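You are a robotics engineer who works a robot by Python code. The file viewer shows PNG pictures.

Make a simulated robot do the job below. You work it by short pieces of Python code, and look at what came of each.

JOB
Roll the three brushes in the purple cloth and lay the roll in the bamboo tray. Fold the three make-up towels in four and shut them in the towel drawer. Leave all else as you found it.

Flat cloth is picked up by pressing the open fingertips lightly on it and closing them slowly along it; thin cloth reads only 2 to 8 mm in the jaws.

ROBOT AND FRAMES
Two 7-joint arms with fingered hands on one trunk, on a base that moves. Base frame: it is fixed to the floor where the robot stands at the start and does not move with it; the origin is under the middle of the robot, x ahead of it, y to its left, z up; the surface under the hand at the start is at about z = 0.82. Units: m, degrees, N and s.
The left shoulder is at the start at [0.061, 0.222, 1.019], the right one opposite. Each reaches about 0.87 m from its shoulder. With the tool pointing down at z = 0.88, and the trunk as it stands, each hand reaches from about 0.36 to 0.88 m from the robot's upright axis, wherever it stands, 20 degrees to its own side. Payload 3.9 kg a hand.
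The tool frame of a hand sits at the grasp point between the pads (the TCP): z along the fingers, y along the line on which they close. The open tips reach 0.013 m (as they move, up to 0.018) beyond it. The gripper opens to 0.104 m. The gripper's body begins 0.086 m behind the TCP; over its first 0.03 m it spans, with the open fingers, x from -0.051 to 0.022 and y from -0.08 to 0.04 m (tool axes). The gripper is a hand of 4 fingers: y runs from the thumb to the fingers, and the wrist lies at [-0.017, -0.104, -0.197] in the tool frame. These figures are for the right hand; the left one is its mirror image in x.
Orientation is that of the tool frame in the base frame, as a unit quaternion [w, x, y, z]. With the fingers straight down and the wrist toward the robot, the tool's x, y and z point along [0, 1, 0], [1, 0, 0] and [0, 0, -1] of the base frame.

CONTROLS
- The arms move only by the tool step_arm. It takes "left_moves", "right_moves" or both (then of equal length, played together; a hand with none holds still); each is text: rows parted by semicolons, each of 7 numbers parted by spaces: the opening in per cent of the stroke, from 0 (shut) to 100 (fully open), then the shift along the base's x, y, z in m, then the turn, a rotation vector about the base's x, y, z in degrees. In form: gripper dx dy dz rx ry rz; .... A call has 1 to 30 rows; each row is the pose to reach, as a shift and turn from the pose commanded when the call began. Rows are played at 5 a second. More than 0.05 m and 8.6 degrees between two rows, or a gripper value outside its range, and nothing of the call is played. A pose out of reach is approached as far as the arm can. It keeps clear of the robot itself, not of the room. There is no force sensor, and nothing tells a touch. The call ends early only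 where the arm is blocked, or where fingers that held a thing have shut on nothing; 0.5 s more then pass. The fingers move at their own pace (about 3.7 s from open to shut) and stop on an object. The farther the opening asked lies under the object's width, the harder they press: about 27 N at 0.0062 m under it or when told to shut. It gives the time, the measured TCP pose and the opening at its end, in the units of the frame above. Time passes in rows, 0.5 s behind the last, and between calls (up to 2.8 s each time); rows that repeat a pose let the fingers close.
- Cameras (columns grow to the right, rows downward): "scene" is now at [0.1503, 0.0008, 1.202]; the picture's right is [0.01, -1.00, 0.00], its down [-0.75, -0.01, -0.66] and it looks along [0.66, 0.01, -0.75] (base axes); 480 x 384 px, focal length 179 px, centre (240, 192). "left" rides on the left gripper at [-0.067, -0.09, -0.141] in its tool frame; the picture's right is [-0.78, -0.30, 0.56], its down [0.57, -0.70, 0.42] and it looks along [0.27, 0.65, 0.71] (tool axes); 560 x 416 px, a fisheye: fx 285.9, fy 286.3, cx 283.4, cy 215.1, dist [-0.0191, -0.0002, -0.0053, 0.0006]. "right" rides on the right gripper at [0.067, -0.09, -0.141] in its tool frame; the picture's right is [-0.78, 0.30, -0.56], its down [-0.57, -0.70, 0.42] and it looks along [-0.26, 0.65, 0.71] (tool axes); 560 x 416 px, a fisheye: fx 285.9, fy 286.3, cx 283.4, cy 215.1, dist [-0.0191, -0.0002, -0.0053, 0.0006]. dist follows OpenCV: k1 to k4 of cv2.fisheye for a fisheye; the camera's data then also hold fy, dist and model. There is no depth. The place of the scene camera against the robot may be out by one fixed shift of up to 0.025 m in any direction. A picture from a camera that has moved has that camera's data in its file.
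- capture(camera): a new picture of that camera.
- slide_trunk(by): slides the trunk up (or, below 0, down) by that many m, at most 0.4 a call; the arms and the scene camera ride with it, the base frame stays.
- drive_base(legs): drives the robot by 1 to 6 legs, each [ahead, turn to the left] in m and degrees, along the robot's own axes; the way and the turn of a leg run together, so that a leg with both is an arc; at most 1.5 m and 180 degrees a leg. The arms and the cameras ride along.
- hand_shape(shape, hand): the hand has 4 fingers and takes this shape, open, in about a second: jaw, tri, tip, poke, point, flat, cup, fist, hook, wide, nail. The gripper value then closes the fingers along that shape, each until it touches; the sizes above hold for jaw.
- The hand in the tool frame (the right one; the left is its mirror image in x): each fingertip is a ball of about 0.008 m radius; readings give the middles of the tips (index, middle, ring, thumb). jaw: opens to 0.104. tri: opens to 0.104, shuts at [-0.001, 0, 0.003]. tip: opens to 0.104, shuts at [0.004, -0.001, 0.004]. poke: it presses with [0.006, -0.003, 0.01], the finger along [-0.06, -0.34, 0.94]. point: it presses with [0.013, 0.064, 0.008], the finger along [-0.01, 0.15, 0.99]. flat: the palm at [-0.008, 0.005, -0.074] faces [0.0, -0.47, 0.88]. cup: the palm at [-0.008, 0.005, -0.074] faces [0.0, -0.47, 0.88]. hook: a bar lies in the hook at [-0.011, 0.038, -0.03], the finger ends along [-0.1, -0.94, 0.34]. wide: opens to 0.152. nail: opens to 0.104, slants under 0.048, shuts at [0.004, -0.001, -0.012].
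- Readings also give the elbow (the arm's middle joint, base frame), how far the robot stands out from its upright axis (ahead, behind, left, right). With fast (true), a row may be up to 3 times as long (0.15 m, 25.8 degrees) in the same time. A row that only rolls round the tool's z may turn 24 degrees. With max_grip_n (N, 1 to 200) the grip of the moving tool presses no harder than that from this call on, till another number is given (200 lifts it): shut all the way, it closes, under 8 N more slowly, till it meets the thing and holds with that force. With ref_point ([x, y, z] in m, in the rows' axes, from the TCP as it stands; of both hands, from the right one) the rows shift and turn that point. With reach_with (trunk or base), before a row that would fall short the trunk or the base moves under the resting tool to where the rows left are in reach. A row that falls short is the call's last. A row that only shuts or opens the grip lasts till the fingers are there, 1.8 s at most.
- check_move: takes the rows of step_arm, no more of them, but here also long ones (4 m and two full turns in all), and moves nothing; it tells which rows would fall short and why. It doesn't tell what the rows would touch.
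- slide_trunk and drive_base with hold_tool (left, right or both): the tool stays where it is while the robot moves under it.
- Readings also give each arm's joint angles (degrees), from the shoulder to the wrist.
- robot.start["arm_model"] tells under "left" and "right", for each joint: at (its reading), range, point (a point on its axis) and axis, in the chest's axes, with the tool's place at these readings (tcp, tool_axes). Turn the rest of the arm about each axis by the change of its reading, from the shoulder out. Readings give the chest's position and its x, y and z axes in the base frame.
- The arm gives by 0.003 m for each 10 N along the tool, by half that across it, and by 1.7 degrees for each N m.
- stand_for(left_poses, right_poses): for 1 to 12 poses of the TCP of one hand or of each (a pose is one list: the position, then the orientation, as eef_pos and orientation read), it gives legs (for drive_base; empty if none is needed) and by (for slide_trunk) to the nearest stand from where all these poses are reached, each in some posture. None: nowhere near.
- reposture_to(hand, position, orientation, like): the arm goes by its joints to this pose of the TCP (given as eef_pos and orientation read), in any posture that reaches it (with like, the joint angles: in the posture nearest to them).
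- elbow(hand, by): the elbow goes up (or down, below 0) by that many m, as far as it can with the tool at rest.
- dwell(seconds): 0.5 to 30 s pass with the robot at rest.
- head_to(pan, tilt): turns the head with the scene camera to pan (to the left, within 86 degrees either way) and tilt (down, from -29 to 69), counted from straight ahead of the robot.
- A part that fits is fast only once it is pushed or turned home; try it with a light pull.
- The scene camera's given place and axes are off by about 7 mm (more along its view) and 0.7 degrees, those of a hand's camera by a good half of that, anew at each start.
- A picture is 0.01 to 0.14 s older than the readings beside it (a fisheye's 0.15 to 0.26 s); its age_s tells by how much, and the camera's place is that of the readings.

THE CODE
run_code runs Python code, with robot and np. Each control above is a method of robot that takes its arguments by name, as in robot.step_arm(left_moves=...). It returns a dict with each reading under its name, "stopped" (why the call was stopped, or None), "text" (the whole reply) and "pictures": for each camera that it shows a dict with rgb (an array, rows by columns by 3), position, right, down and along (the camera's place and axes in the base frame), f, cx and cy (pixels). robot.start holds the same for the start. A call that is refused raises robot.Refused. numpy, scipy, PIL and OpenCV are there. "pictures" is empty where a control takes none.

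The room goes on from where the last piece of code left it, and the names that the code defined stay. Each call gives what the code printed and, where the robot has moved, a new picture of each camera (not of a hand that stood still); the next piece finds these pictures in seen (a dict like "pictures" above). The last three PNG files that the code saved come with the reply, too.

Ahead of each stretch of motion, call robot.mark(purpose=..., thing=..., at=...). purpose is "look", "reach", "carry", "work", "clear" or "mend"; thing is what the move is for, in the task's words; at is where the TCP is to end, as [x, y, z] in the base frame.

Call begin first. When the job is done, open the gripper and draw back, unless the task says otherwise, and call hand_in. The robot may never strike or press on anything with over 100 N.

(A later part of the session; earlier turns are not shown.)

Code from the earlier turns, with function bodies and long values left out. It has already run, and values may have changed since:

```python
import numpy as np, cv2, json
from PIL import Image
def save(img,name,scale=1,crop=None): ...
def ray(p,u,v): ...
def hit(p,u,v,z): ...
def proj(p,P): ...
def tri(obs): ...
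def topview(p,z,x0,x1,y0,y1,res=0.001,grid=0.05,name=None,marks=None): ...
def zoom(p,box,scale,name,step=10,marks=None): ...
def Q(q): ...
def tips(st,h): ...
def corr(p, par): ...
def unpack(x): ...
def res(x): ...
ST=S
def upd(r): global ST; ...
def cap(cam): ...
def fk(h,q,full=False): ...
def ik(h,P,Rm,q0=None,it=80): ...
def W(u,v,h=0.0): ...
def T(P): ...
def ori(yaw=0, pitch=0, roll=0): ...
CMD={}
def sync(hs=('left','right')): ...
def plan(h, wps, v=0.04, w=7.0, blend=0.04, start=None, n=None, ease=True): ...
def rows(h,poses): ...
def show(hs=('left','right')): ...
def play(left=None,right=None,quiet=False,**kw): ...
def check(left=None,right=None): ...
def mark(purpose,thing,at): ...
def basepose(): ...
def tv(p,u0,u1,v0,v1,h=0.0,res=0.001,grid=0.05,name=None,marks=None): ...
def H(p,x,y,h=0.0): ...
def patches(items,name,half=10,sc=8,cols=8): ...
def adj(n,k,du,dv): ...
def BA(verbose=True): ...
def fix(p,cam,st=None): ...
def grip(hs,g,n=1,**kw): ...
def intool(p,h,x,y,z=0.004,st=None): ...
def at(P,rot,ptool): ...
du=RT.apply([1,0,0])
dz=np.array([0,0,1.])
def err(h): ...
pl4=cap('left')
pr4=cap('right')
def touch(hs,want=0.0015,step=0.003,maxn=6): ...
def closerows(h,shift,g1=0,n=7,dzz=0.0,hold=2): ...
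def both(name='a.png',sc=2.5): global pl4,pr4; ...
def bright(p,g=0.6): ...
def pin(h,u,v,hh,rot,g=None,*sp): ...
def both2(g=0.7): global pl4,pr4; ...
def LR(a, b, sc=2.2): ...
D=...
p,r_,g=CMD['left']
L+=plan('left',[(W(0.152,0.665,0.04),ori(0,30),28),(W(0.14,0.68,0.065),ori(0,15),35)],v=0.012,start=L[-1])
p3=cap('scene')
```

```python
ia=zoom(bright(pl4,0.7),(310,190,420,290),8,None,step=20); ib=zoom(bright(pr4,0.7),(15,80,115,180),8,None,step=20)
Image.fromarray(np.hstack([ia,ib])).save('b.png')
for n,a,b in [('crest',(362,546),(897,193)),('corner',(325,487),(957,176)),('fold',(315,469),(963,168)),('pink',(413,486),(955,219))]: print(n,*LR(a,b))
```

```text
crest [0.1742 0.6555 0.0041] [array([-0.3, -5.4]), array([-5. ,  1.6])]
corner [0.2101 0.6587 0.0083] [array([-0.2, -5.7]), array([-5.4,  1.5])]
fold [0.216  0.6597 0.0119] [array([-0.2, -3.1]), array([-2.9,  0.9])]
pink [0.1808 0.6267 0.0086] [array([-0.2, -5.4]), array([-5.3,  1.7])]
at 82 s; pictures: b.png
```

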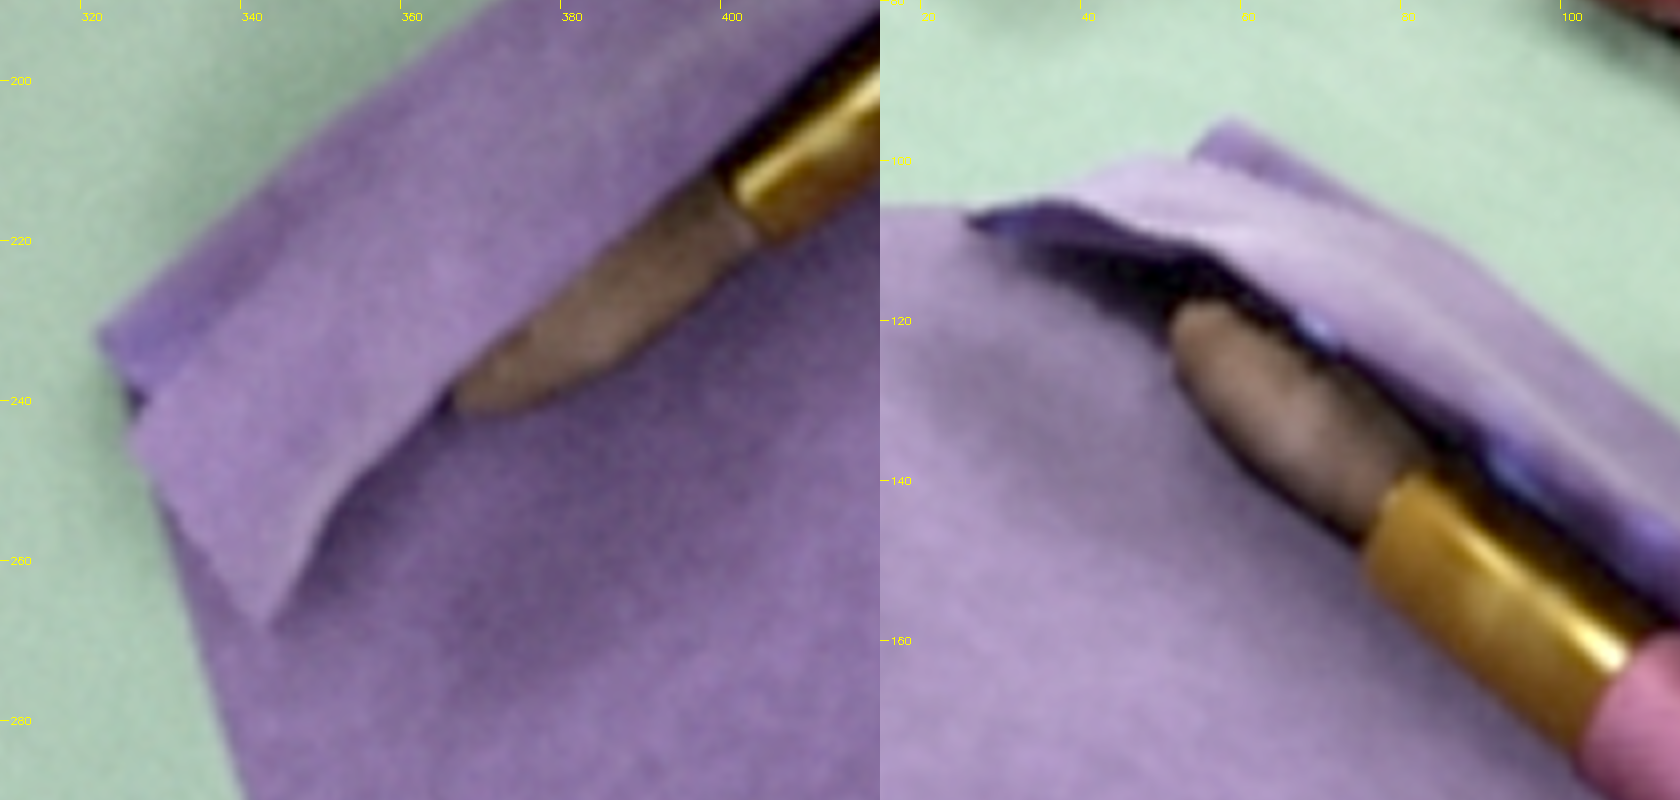

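```python
def tipat(h,i,u,v,hh,rot,g,*sp,loc=None):
    loc=np.array(loc if loc is not None else ST[h+'_fingertips'][i])
    return (at(W(u,v,hh),rot,loc),rot,g,*sp)
a=tv(pl4,0.12,0.28,0.55,0.72,h=0.01,res=0.0003,grid=0.02,name='t0.png')
print([H(pl4,x,y,0.009) for x,y in [(326,243),(343,268),(322,232)]])
mark('mend','doubled rim of the purple cloth',W(0.175,0.657,0.017))
rr=ori(0,-2)
L=plan('left',[tipat('left',0,0.202,0.648,0.04,rr,35,0.025),tipat('left',0,0.202,0.648,0.0135,rr,35,0.008)])
play(left=L); touch(('left',),want=0.0012,step=0.002)
both2()
```

```text
[array([0.2022, 0.6626, 0.009 ]), array([0.1658, 0.6569, 0.009 ]), array([0.2181, 0.6622, 0.009 ])]
left uvh [0.1766 0.6565 0.0181] err mm [ 0.6 -0.5 -0.3] deg 0.2 gap 0.0355 q [7.2, 27.4, -34.7, 115.9, 2.5, -78.8, 44.9] elbow [-0.203  0.86   0.138]
    tips [[-0.009, 0.0261, 0.004], [0.0107, 0.0257, 0.0044], [0.0312, 0.0255, 0.0007], [0.0003, -0.0259, 0.0023]]  tip h mm [13.2 12.9 16.6 16.7]
t 84.9 chest [-0.341  0.524  0.397] 1.2158
{'left': (np.float64(16.8), np.float64(0.4))}
{'left': (np.float64(14.6), np.float64(0.2))}
{'left': (np.float64(14.1), np.float64(1.7))}
at 89 s; pictures: scene, left, t0.png, a.png
```

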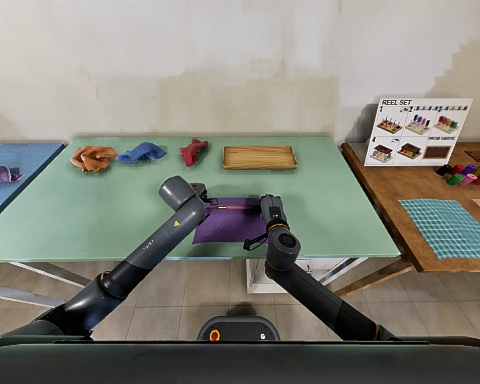

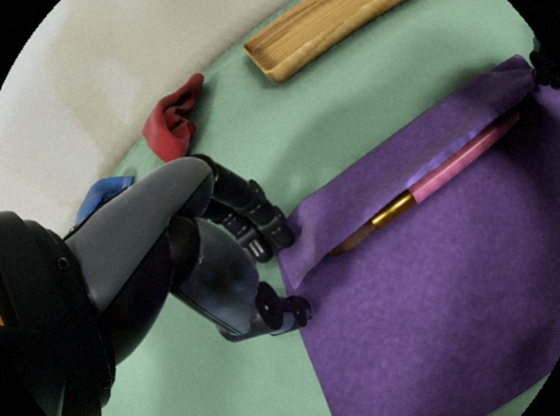

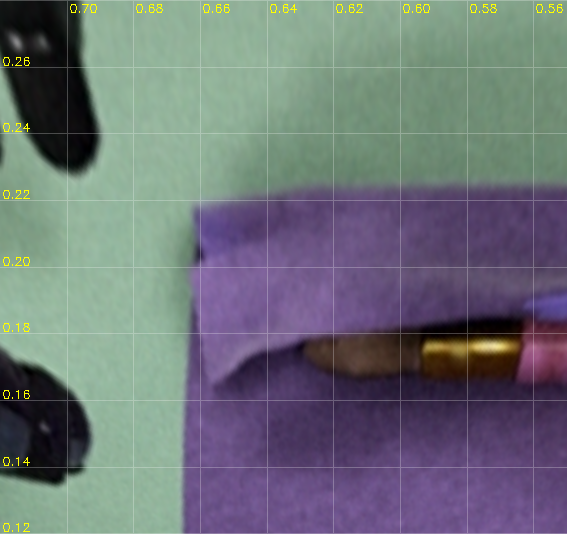

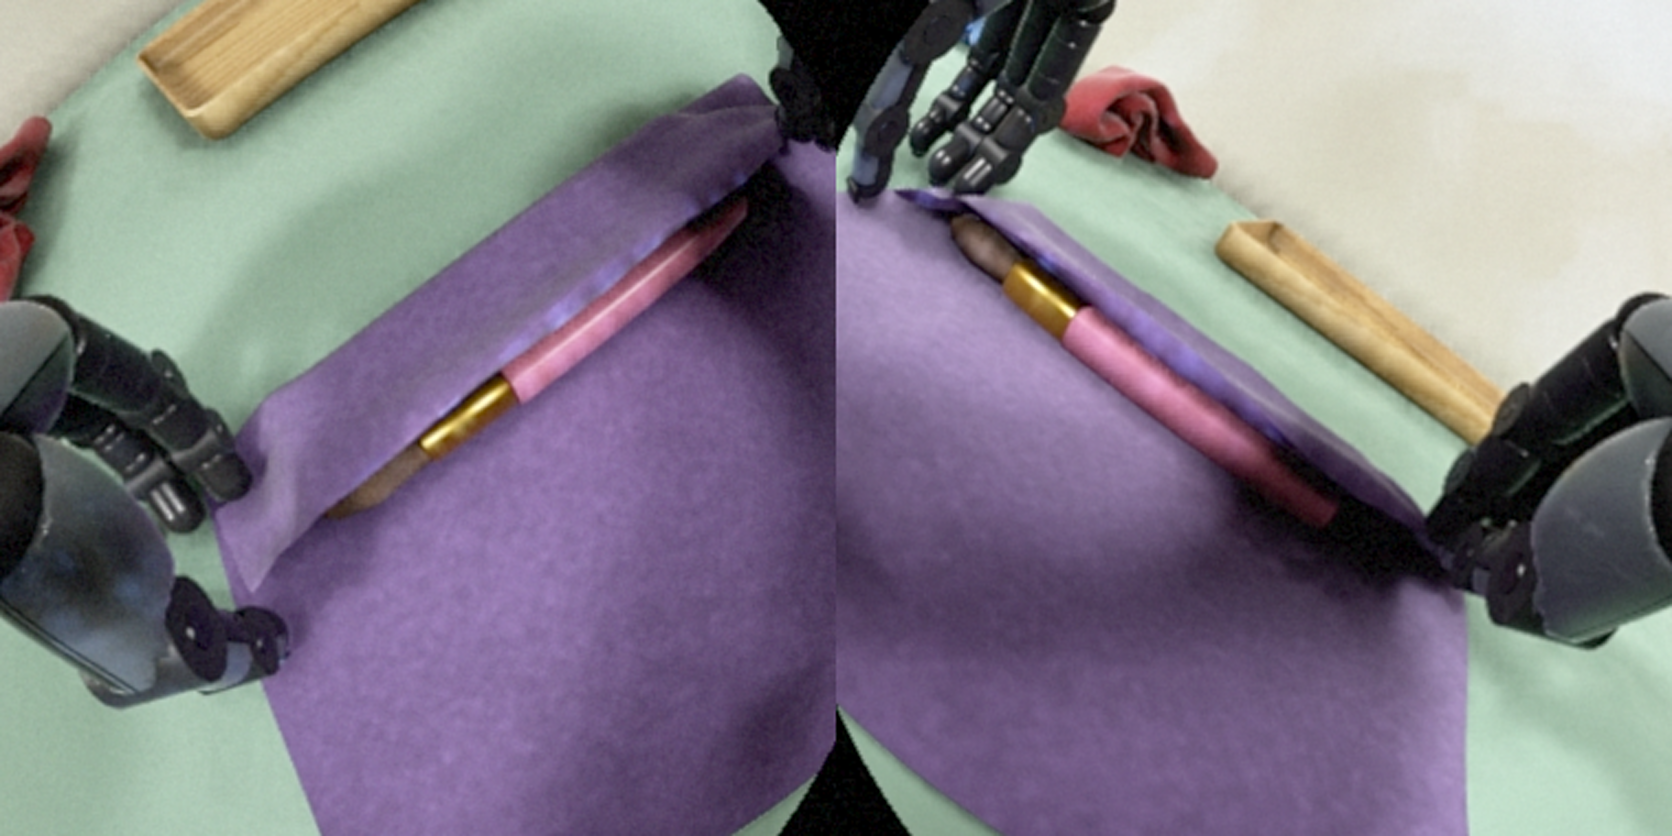

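```python
mark('mend','doubled rim of the purple cloth',W(0.15,0.657,0.014))
p,r_,g=CMD['left']
play(left=plan('left',[(p-0.002*du+0.0008*dz,None,None),(p-0.027*du+0.0008*dz,None,None)],v=0.006))
both2()
a=tv(pl4,0.10,0.28,0.42,0.72,h=0.008,res=0.0003,grid=0.02,name='t0.png')
```

```text
left uvh [0.1498 0.6557 0.0144] err mm [ 0.7 -1.3  1.2] deg 0.3 gap 0.0357 q [2.6, 28.2, -35.8, 120.1, -0.4, -78.6, 45.9] elbow [-0.228  0.865  0.135]
    tips [[-0.009, 0.0261, 0.004], [0.0107, 0.0257, 0.0044], [0.0312, 0.0255, 0.0007], [0.0003, -0.0259, 0.0023]]  tip h mm [ 9.6  9.2 12.9 12.9]
t 91.2 chest [-0.341  0.523  0.397] 1.2158
at 93 s; pictures: scene, left, a.png, t0.png
```

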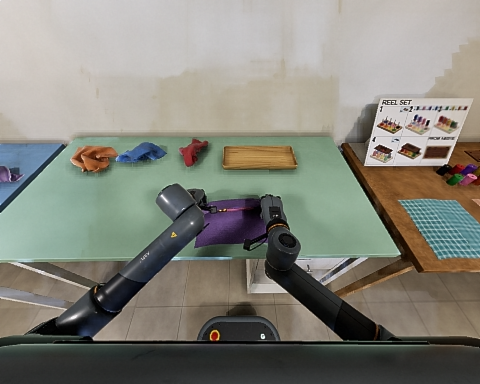

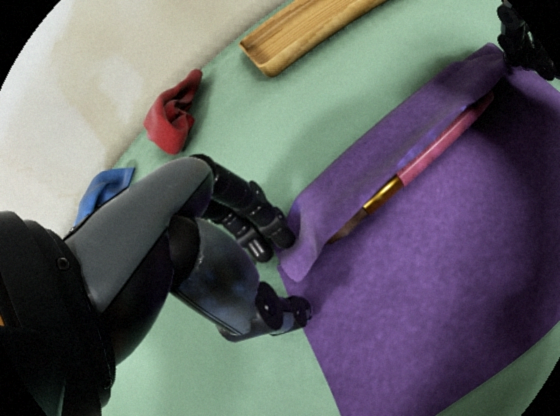

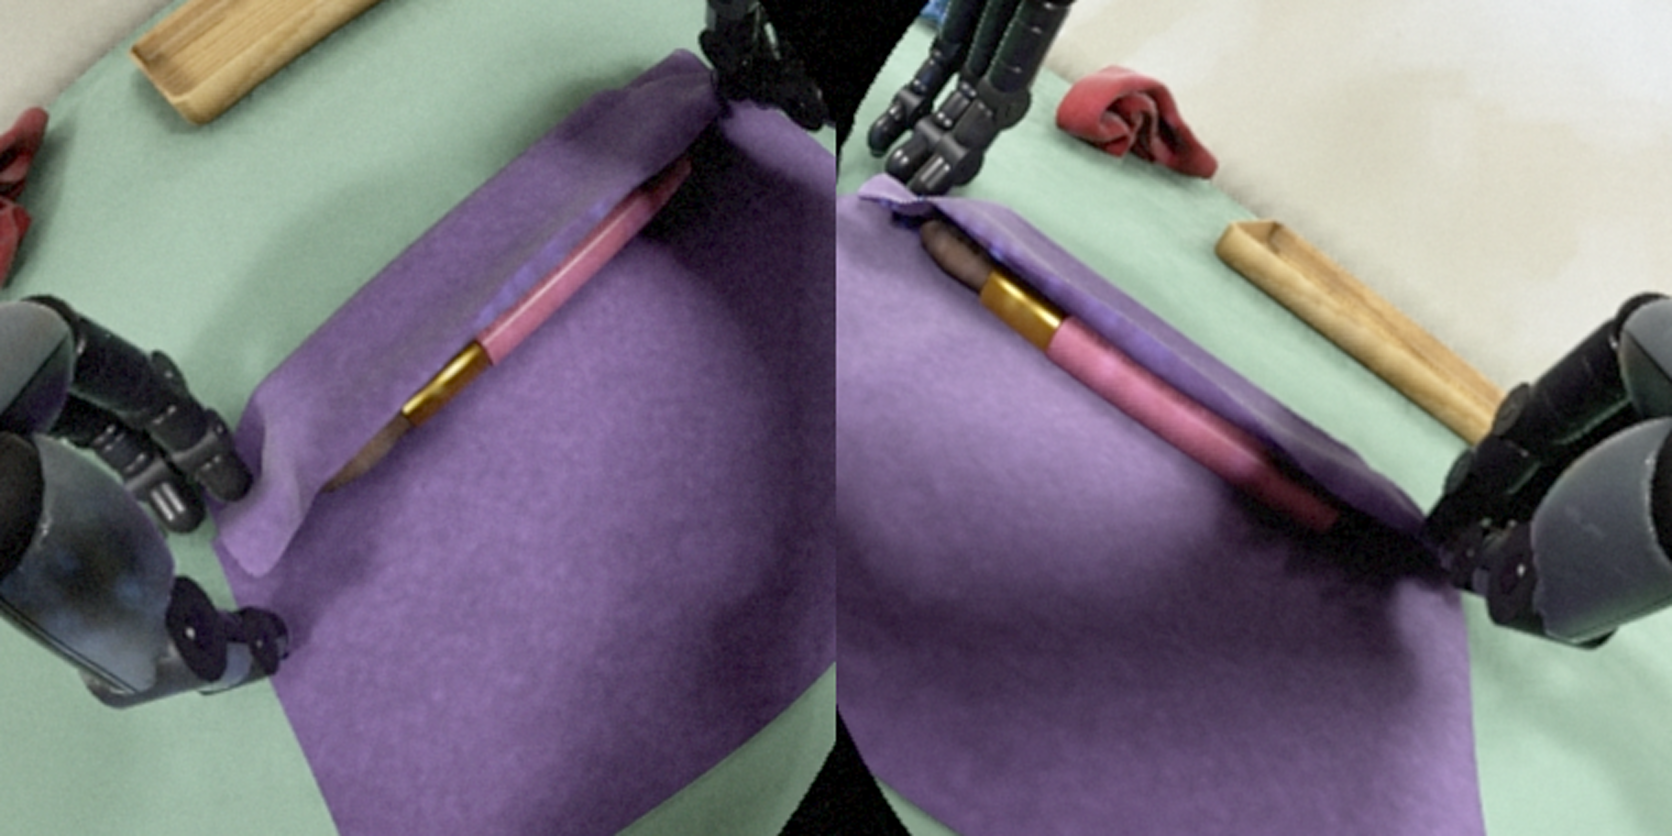

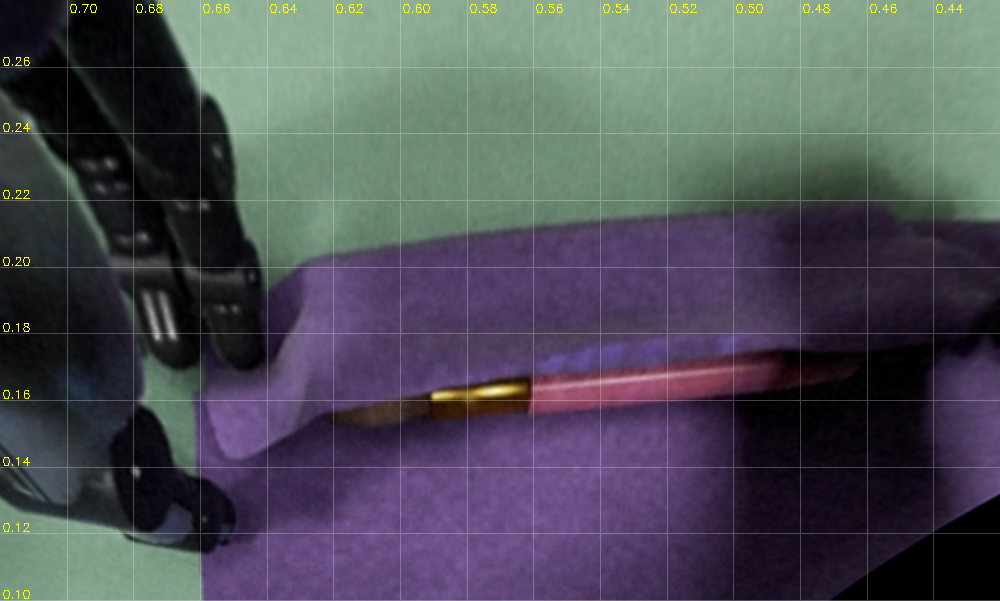

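```python
mark('mend','purple cloth',W(0.176,0.657,0.02))
p,r_,g=CMD['left']
play(left=plan('left',[(p+0.027*du,None,None),(p+0.027*du+0.012*dz,None,None)],v=0.007))
both2()
a=tv(pl4,0.10,0.28,0.42,0.72,h=0.008,res=0.0003,grid=0.02,name='t0.png')
ia=zoom(bright(pl4,0.7),(250,200,380,330),6,None,step=20); ib=zoom(bright(pr4,0.7),(0,50,130,180),6,None,step=20)
Image.fromarray(np.hstack([ia,ib])).save('b.png')
```

```text
left uvh [0.1767 0.6568 0.0256] err mm [ 0.6 -0.2  0.4] deg 0.2 gap 0.0359 q [7.3, 27.1, -34.1, 116.8, 2.7, -79.9, 44.4] elbow [-0.202  0.859  0.137]
    tips [[-0.009, 0.0261, 0.004], [0.0107, 0.0257, 0.0044], [0.0312, 0.0255, 0.0007], [0.0003, -0.0259, 0.0023]]  tip h mm [20.7 20.4 24.1 24.2]
t 95.3 chest [-0.341  0.523  0.397] 1.2158
at 97 s; pictures: scene, left, a.png, t0.png, b.png
```

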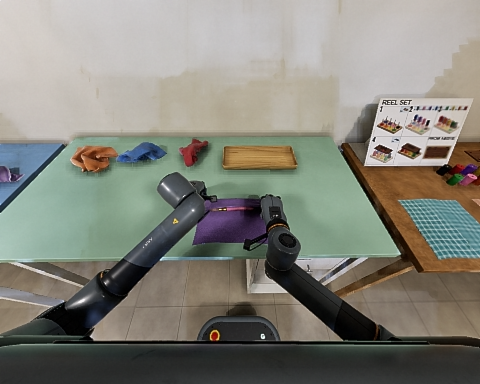

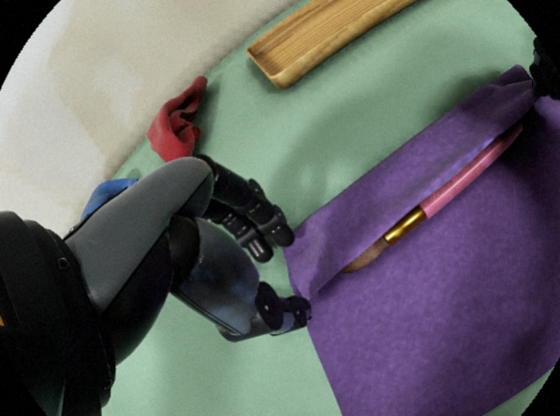

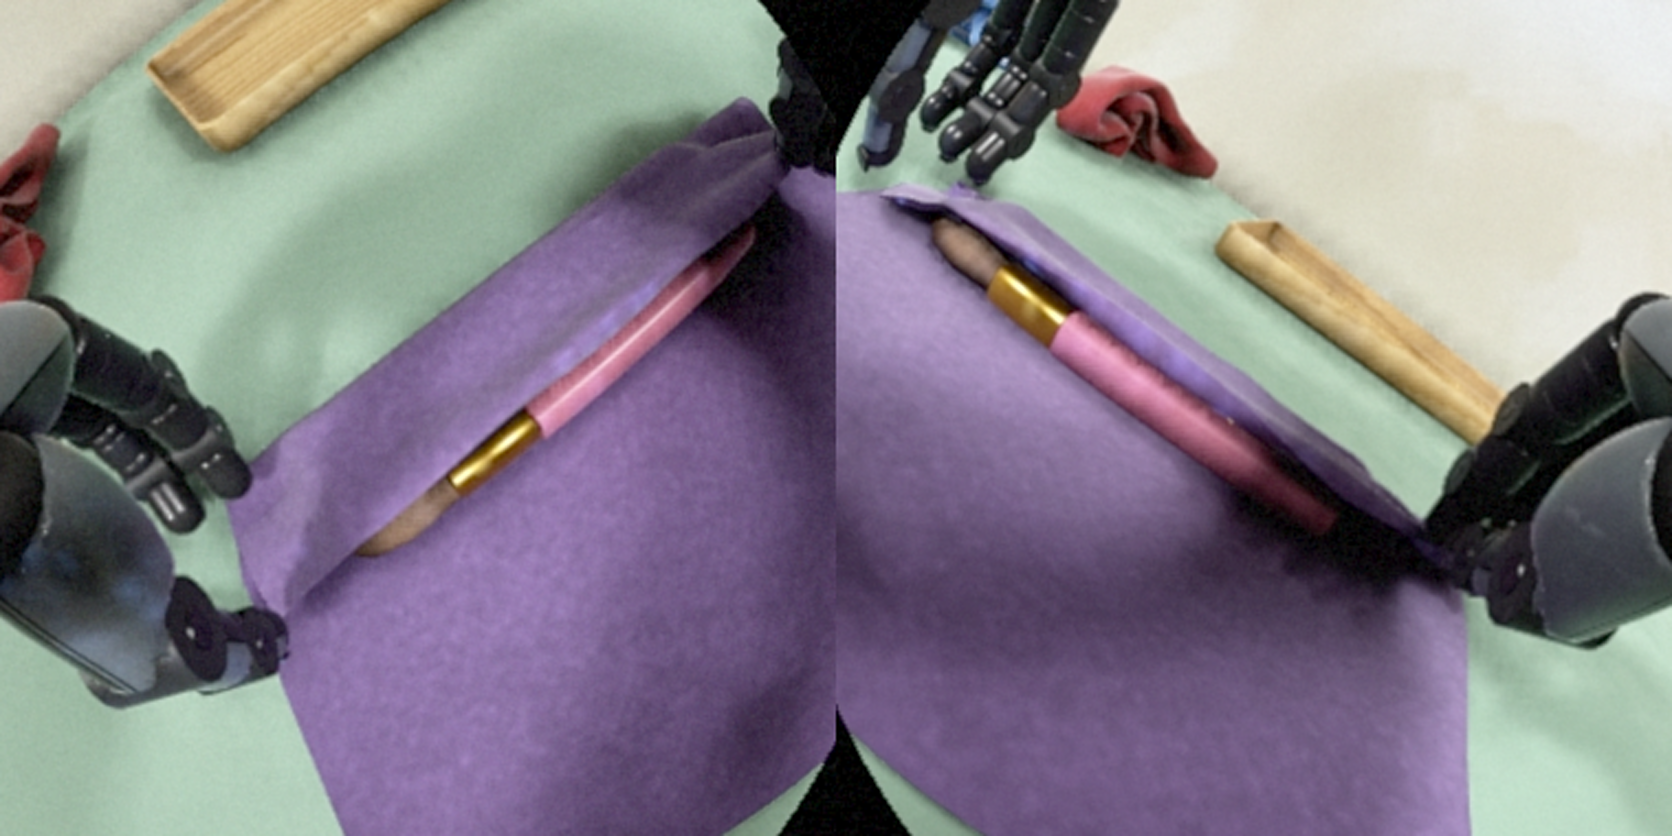

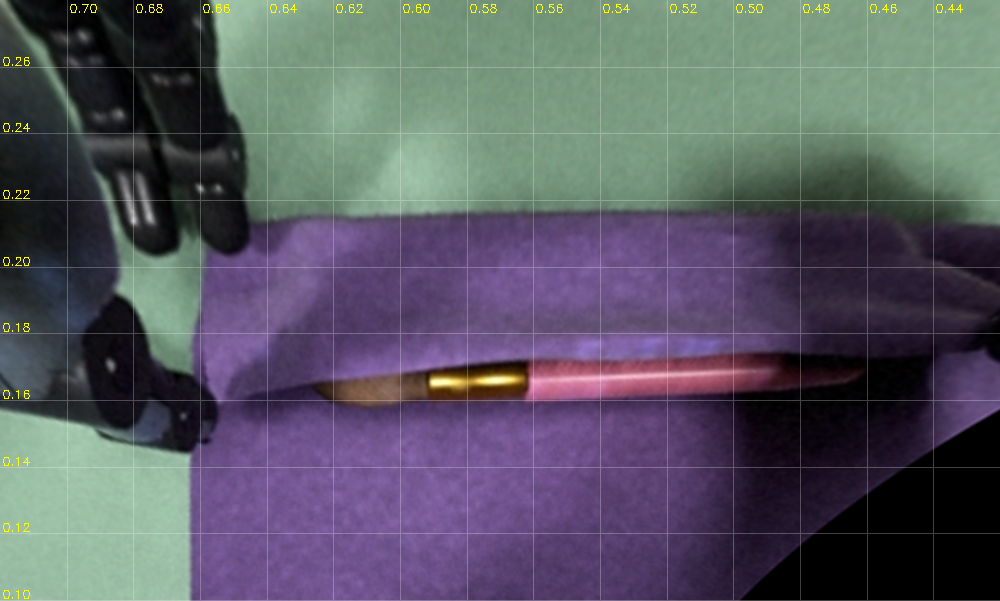

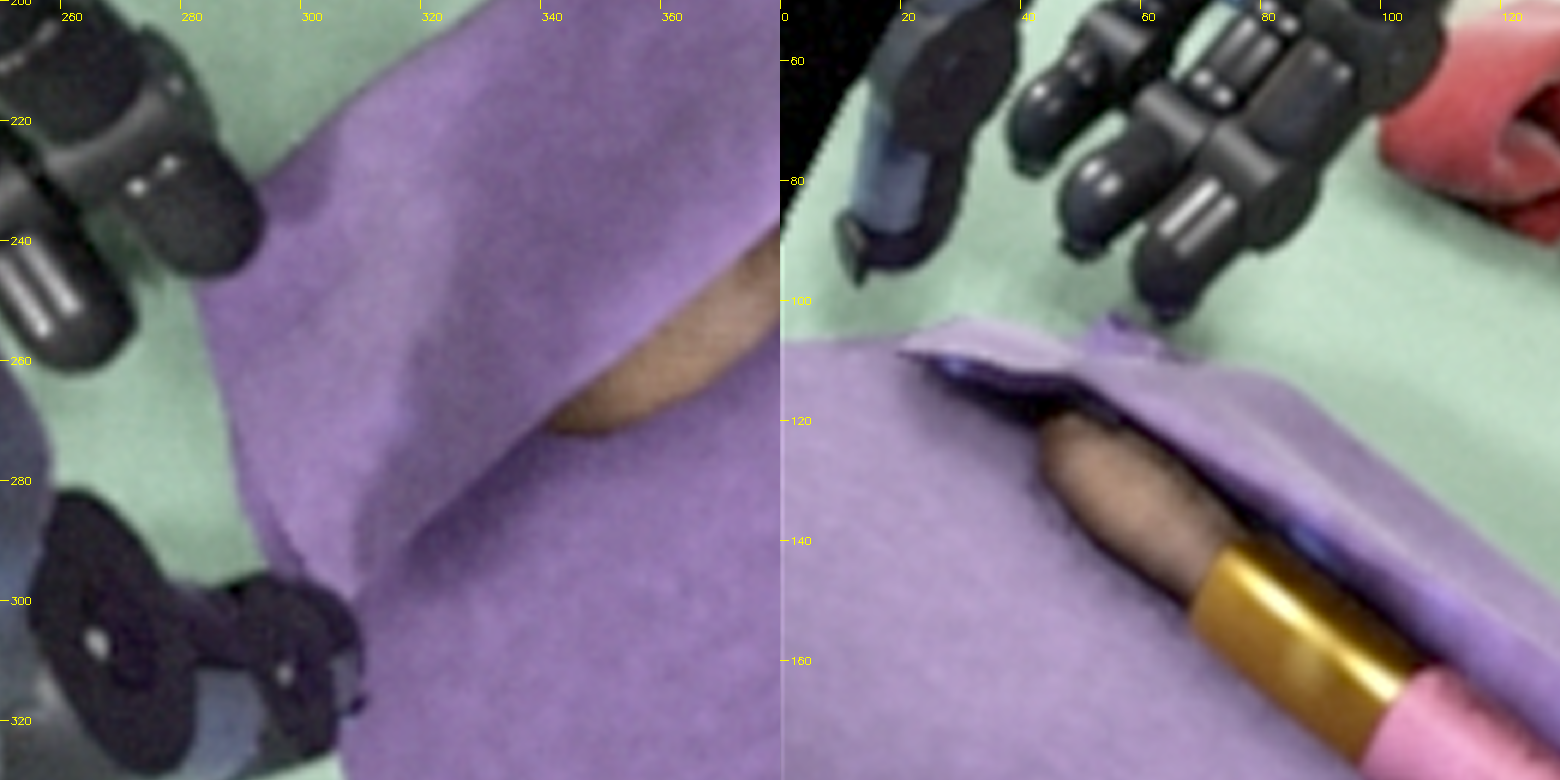

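```python
mark('mend','flap of the purple cloth',W(0.17,0.646,0.018))
rr=ori(0,0.5)
play(left=plan('left',[(W(0.157,0.646,0.028),rr,35),(W(0.157,0.646,0.0172),rr,35)],v=0.008),quiet=True)
play(left=closerows('left',+0.014,n=9),max_grip_n=20)
both2()
ia=zoom(bright(pl4,0.7),(250,200,380,330),6,None,step=20); ib=zoom(bright(pr4,0.7),(0,50,130,180),6,None,step=20)
Image.fromarray(np.hstack([ia,ib])).save('b.png')
```

```text
left uvh [0.1714 0.6452 0.0176] err mm [ 0.4 -0.8  0.4] deg 0.2 gap 0.0 q [5.7, 26.2, -36.4, 116.5, -1.9, -77.3, 46.3] elbow [-0.212  0.855  0.133]
    tips [[-0.007, 0.0041, 0.0043], [0.0117, 0.0015, 0.0055], [0.0287, 0.0004, 0.0009], [0.0011, -0.005, 0.0037]]  tip h mm [13.3 12.1 16.7 13.9]
t 102.3 chest [-0.341  0.523  0.397] 1.2158
at 104 s; pictures: scene, left, a.png, b.png
```

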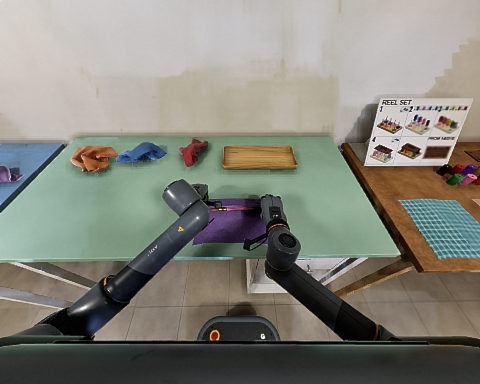

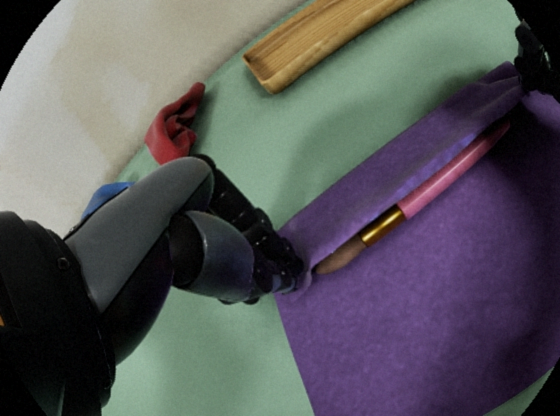

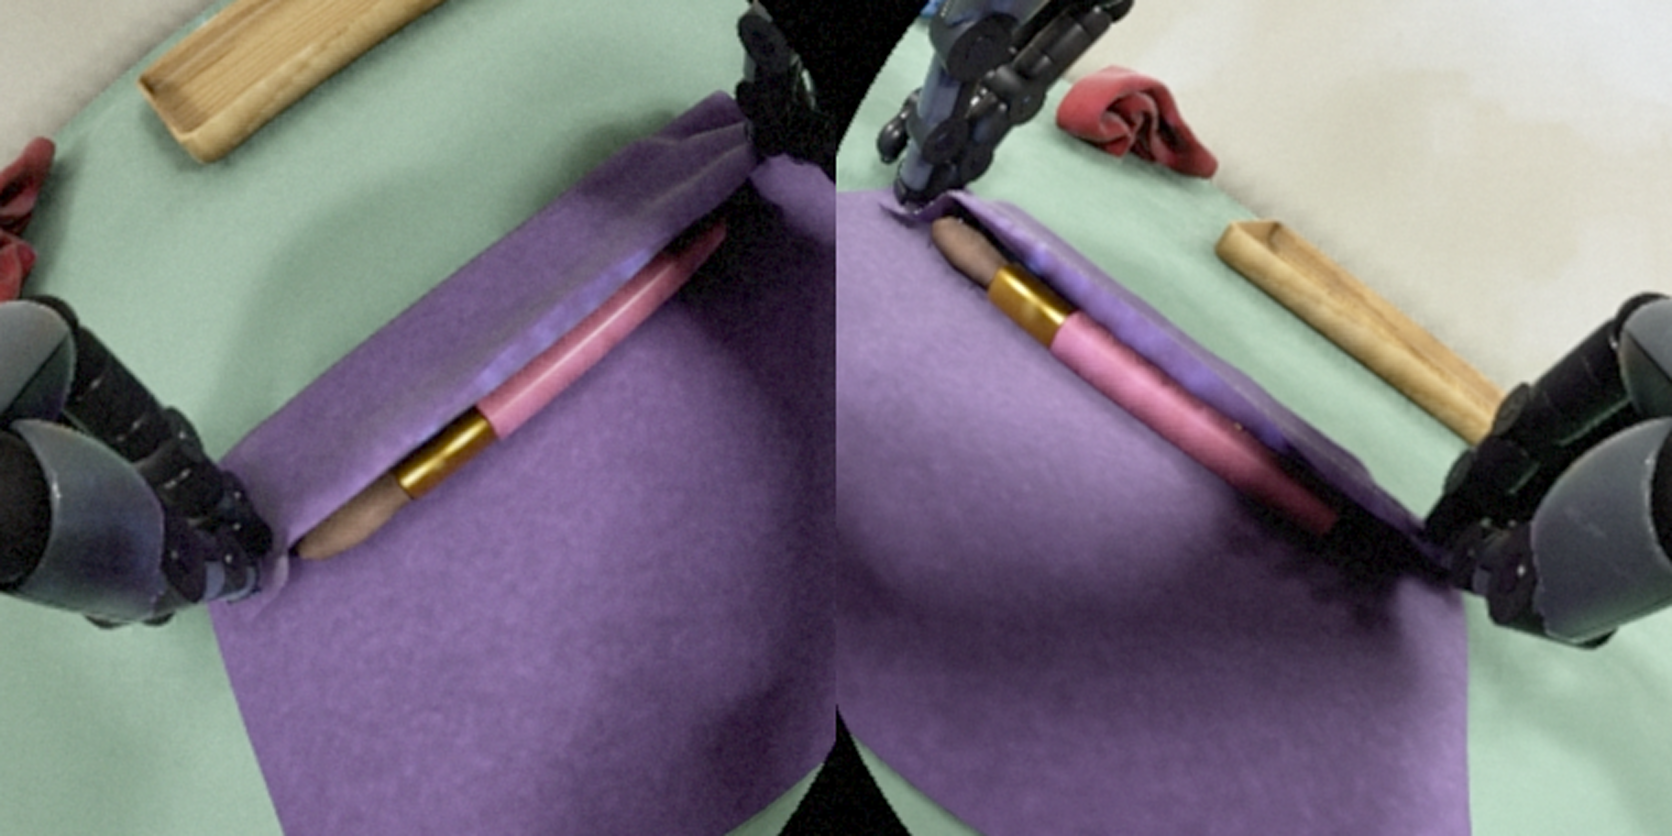

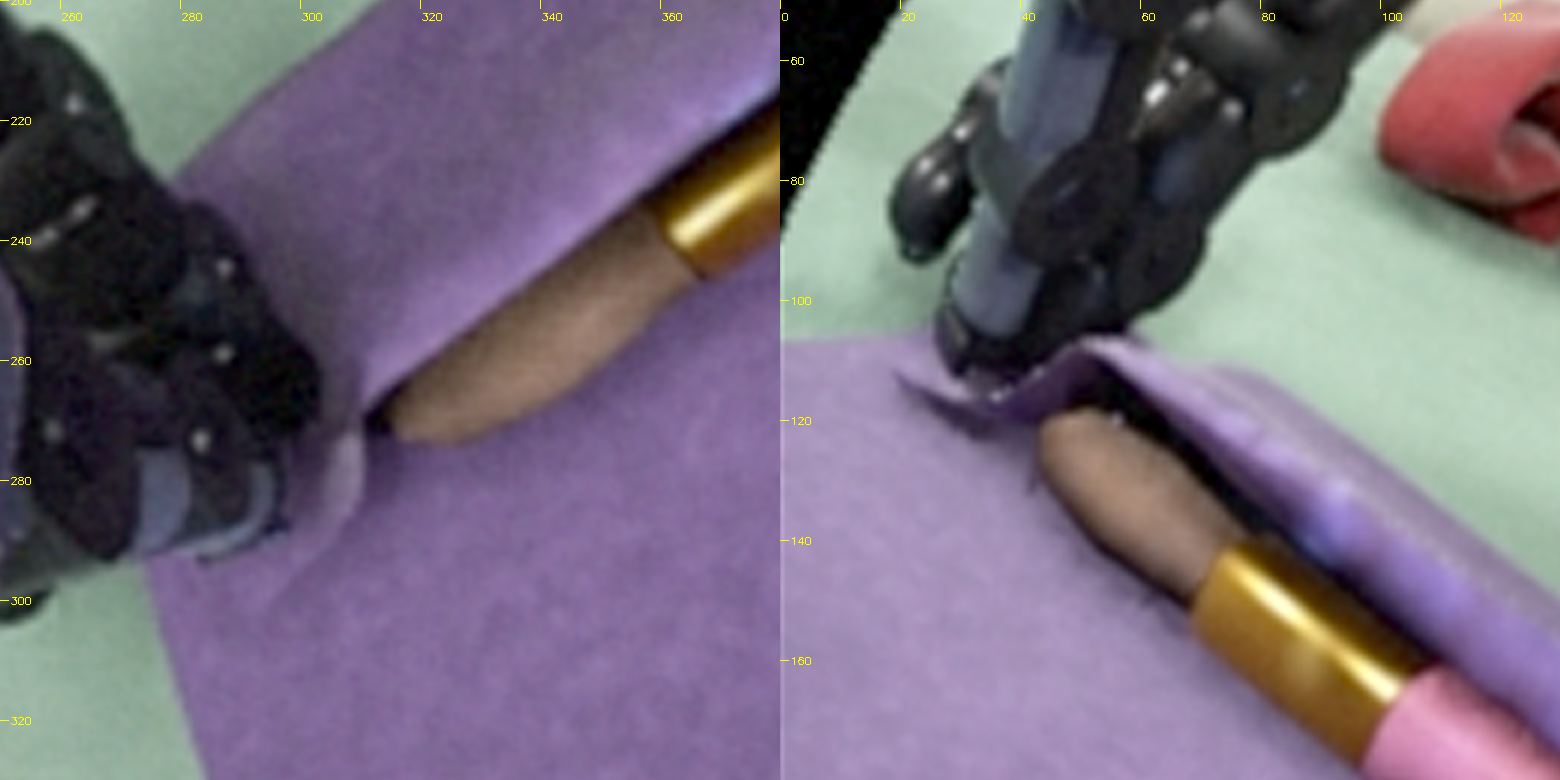

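```python
mark('mend','flap of the purple cloth',W(0.178,0.59,0.03))
rr=ori(-6,1.0)
L=plan('left',[(W(0.171,0.648,0.042),None,12,0.012),(W(0.177,0.59,0.045),rr,26,0.02),(W(0.177,0.59,0.031),rr,26,0.007)])
check(left=L); play(left=L); touch(('left',),want=0.001,step=0.0015)
both2()
a=tv(pl4,0.10,0.28,0.42,0.72,h=0.016,res=0.0003,grid=0.02,name='t0.png',marks=T(tips(ST,'left')))
ia=zoom(bright(pl4,0.7),(250,200,380,330),6,None,step=20); ib=zoom(bright(pr4,0.7),(0,20,160,180),780/160,None,step=20)
Image.fromarray(np.hstack([ia,ib])).save('b.png')
```

```text
check: every row is in reach
left fingertips at the last pose, as now bent (base frame): [[0.657, 0.369, 0.846], [0.66, 0.387, 0.845], [0.663, 0.405, 0.849], [0.653, 0.38, 0.847]]
left uvh [0.1777 0.5895 0.0311] err mm [ 0.7 -0.5  0.1] deg 0.3 gap 0.0281 q [11.5, 22.9, -41.5, 114.2, -1.7, -78.5, 45.2] elbow [-0.182  0.835  0.134]
    tips [[-0.0088, 0.0201, 0.0036], [0.0111, 0.0218, 0.0046], [0.0303, 0.0206, 0.0016], [0.0002, -0.0225, 0.0038]]  tip h mm [27.8 27.  30.1 26.9]
t 107.0 chest [-0.341  0.523  0.398] 1.217
{'left': (np.float64(29.9), np.float64(0.4))}
{'left': (np.float64(28.3), np.float64(0.3))}
{'left': (np.float64(27.8), np.float64(1.3))}
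at 111 s; pictures: scene, left, a.png, t0.png, b.png
```

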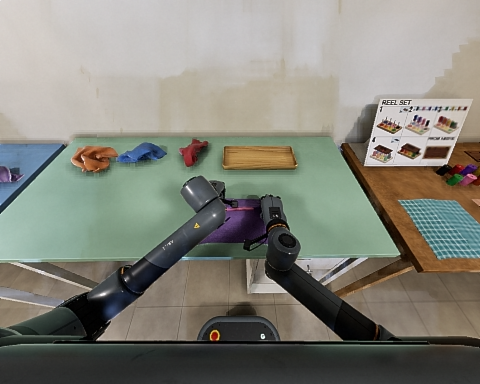

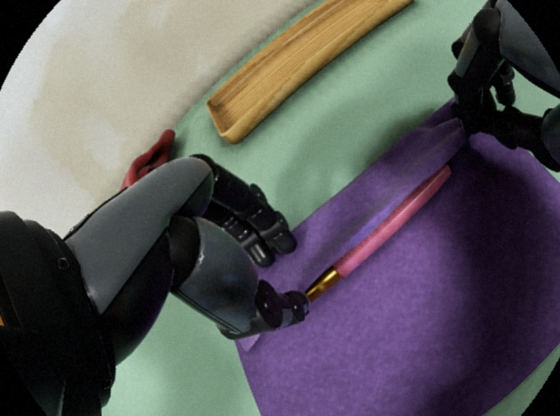

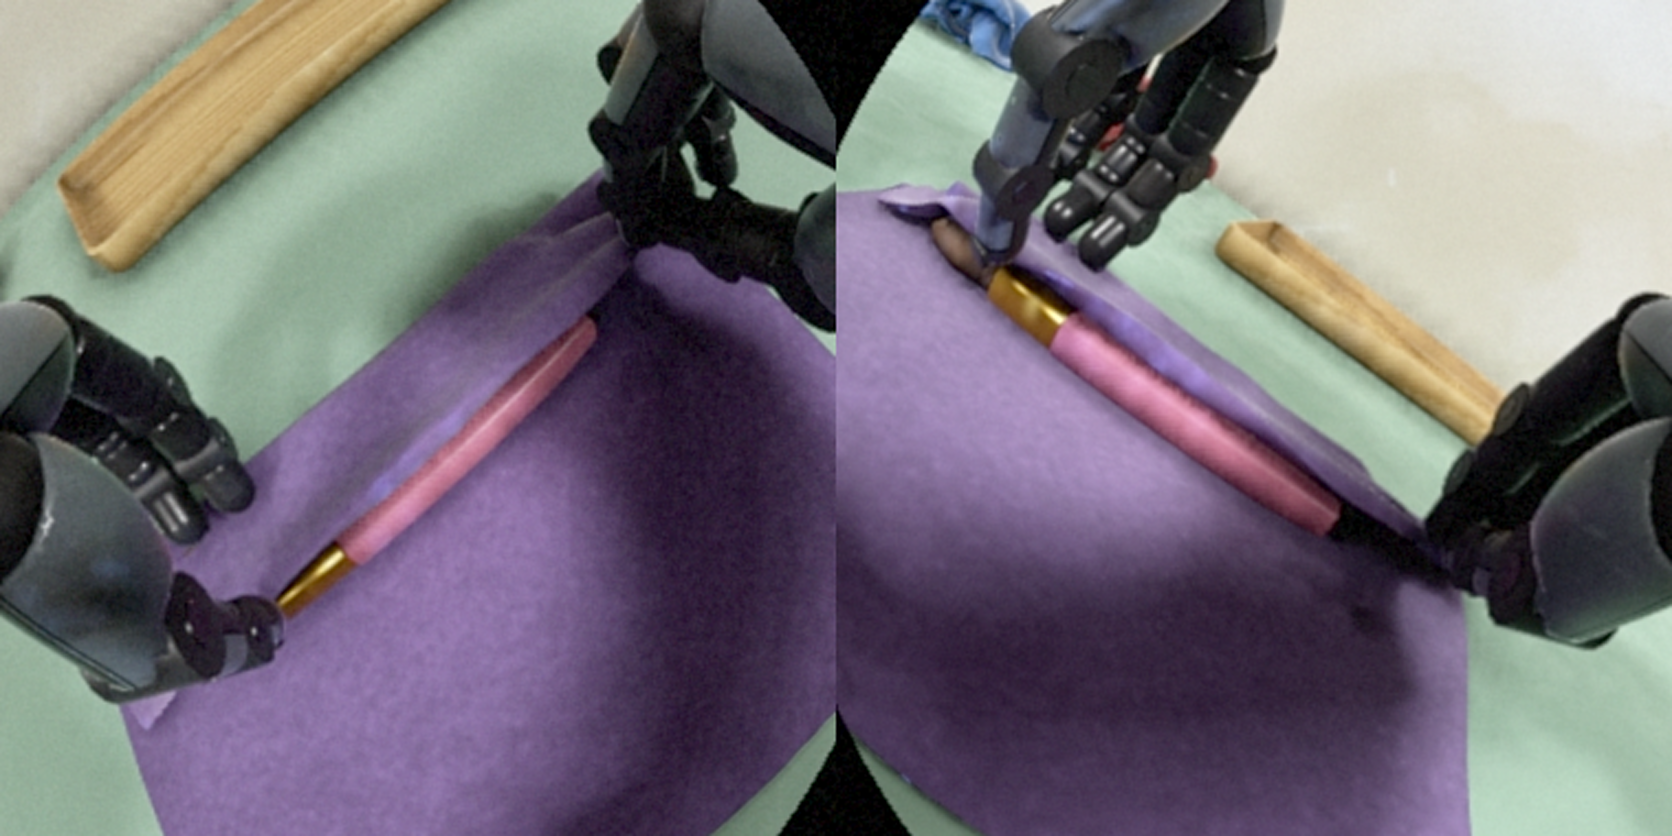

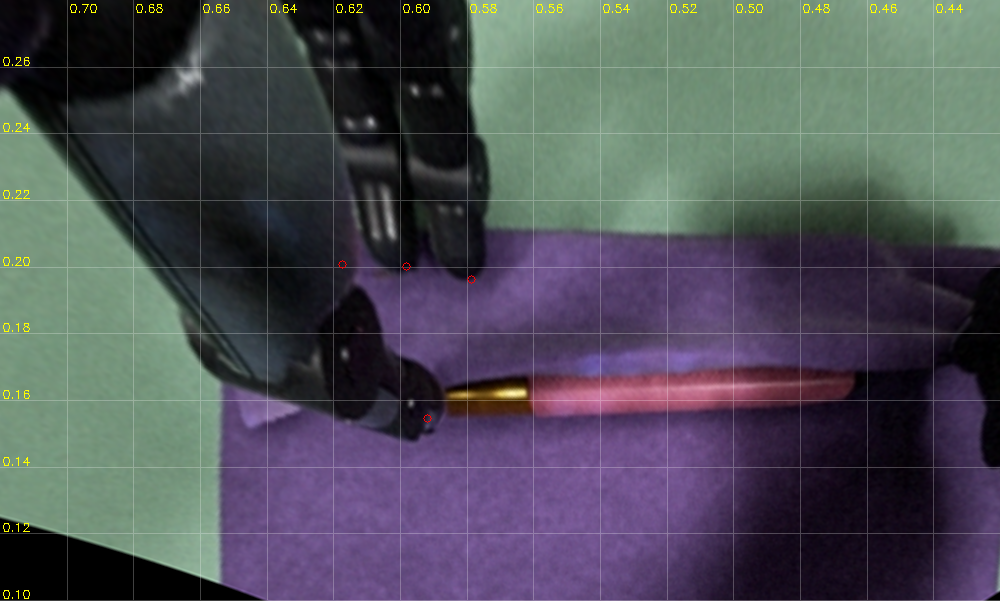

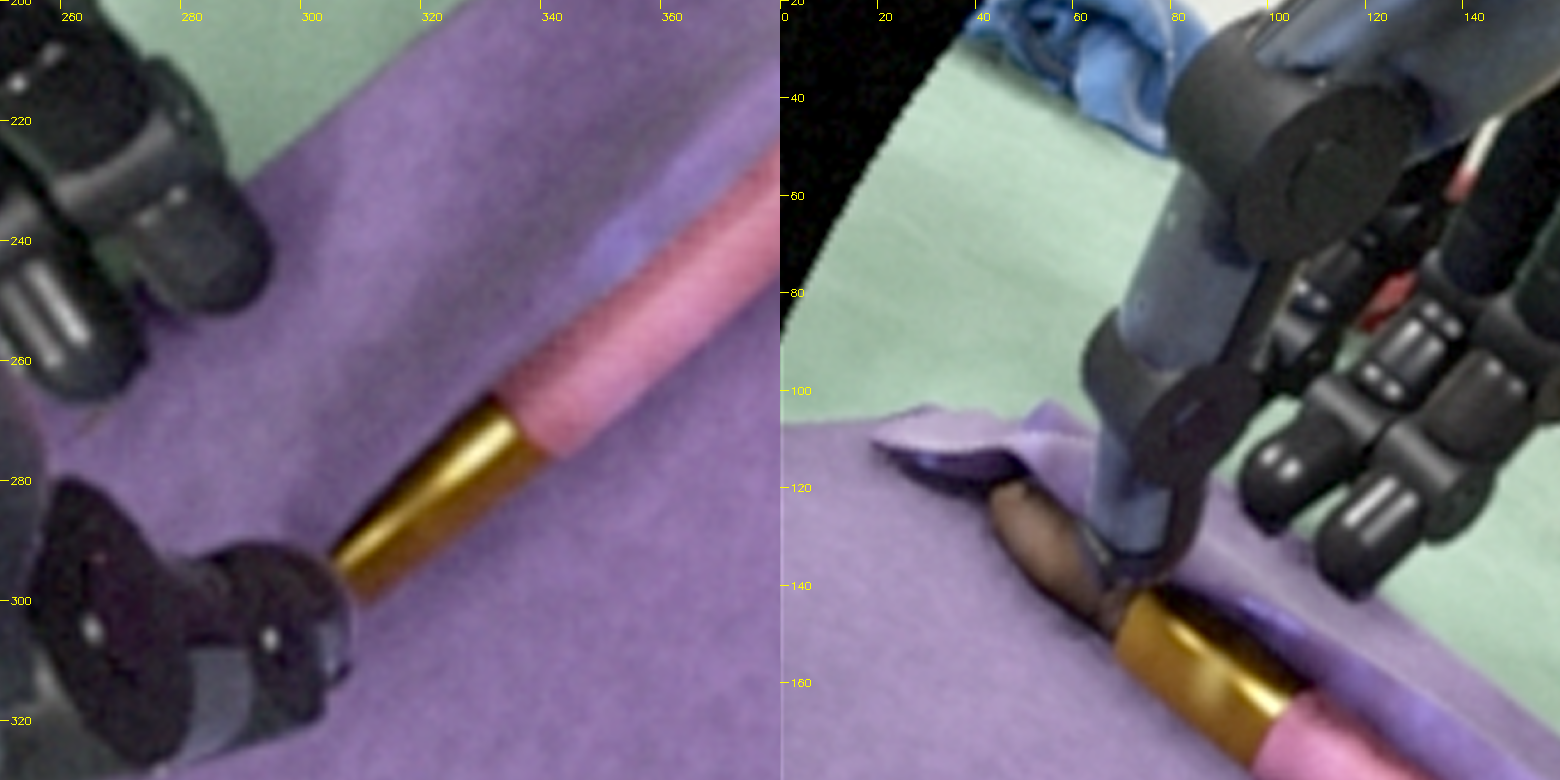

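```python
play(left=closerows('left',+0.010,n=7,dzz=-0.0005),max_grip_n=20)
def look3(hh=0.016):
    both2()
    ia=zoom(bright(pl4,0.7),(250,200,380,330),6,None,step=20); ib=zoom(bright(pr4,0.7),(0,20,160,180),780/160,None,step=20)
    Image.fromarray(np.hstack([ia,ib])).save('b.png')
look3()
```

```text
left uvh [0.187  0.5882 0.0277] err mm [ 0.1 -0.8  1.7] deg 0.3 gap 0.0073 q [12.6, 22.4, -41.2, 112.0, -1.2, -77.3, 45.0] elbow [-0.177  0.832  0.135]
    tips [[-0.0078, 0.012, 0.0028], [0.0105, 0.009, 0.0023], [0.0297, 0.0072, 0.0012], [-0.0009, -0.0021, 0.001]]  tip h mm [25.1 25.6 26.8 26.7]
t 116.6 chest [-0.341  0.523  0.398] 1.217
at 118 s; pictures: scene, left, a.png, b.png
```

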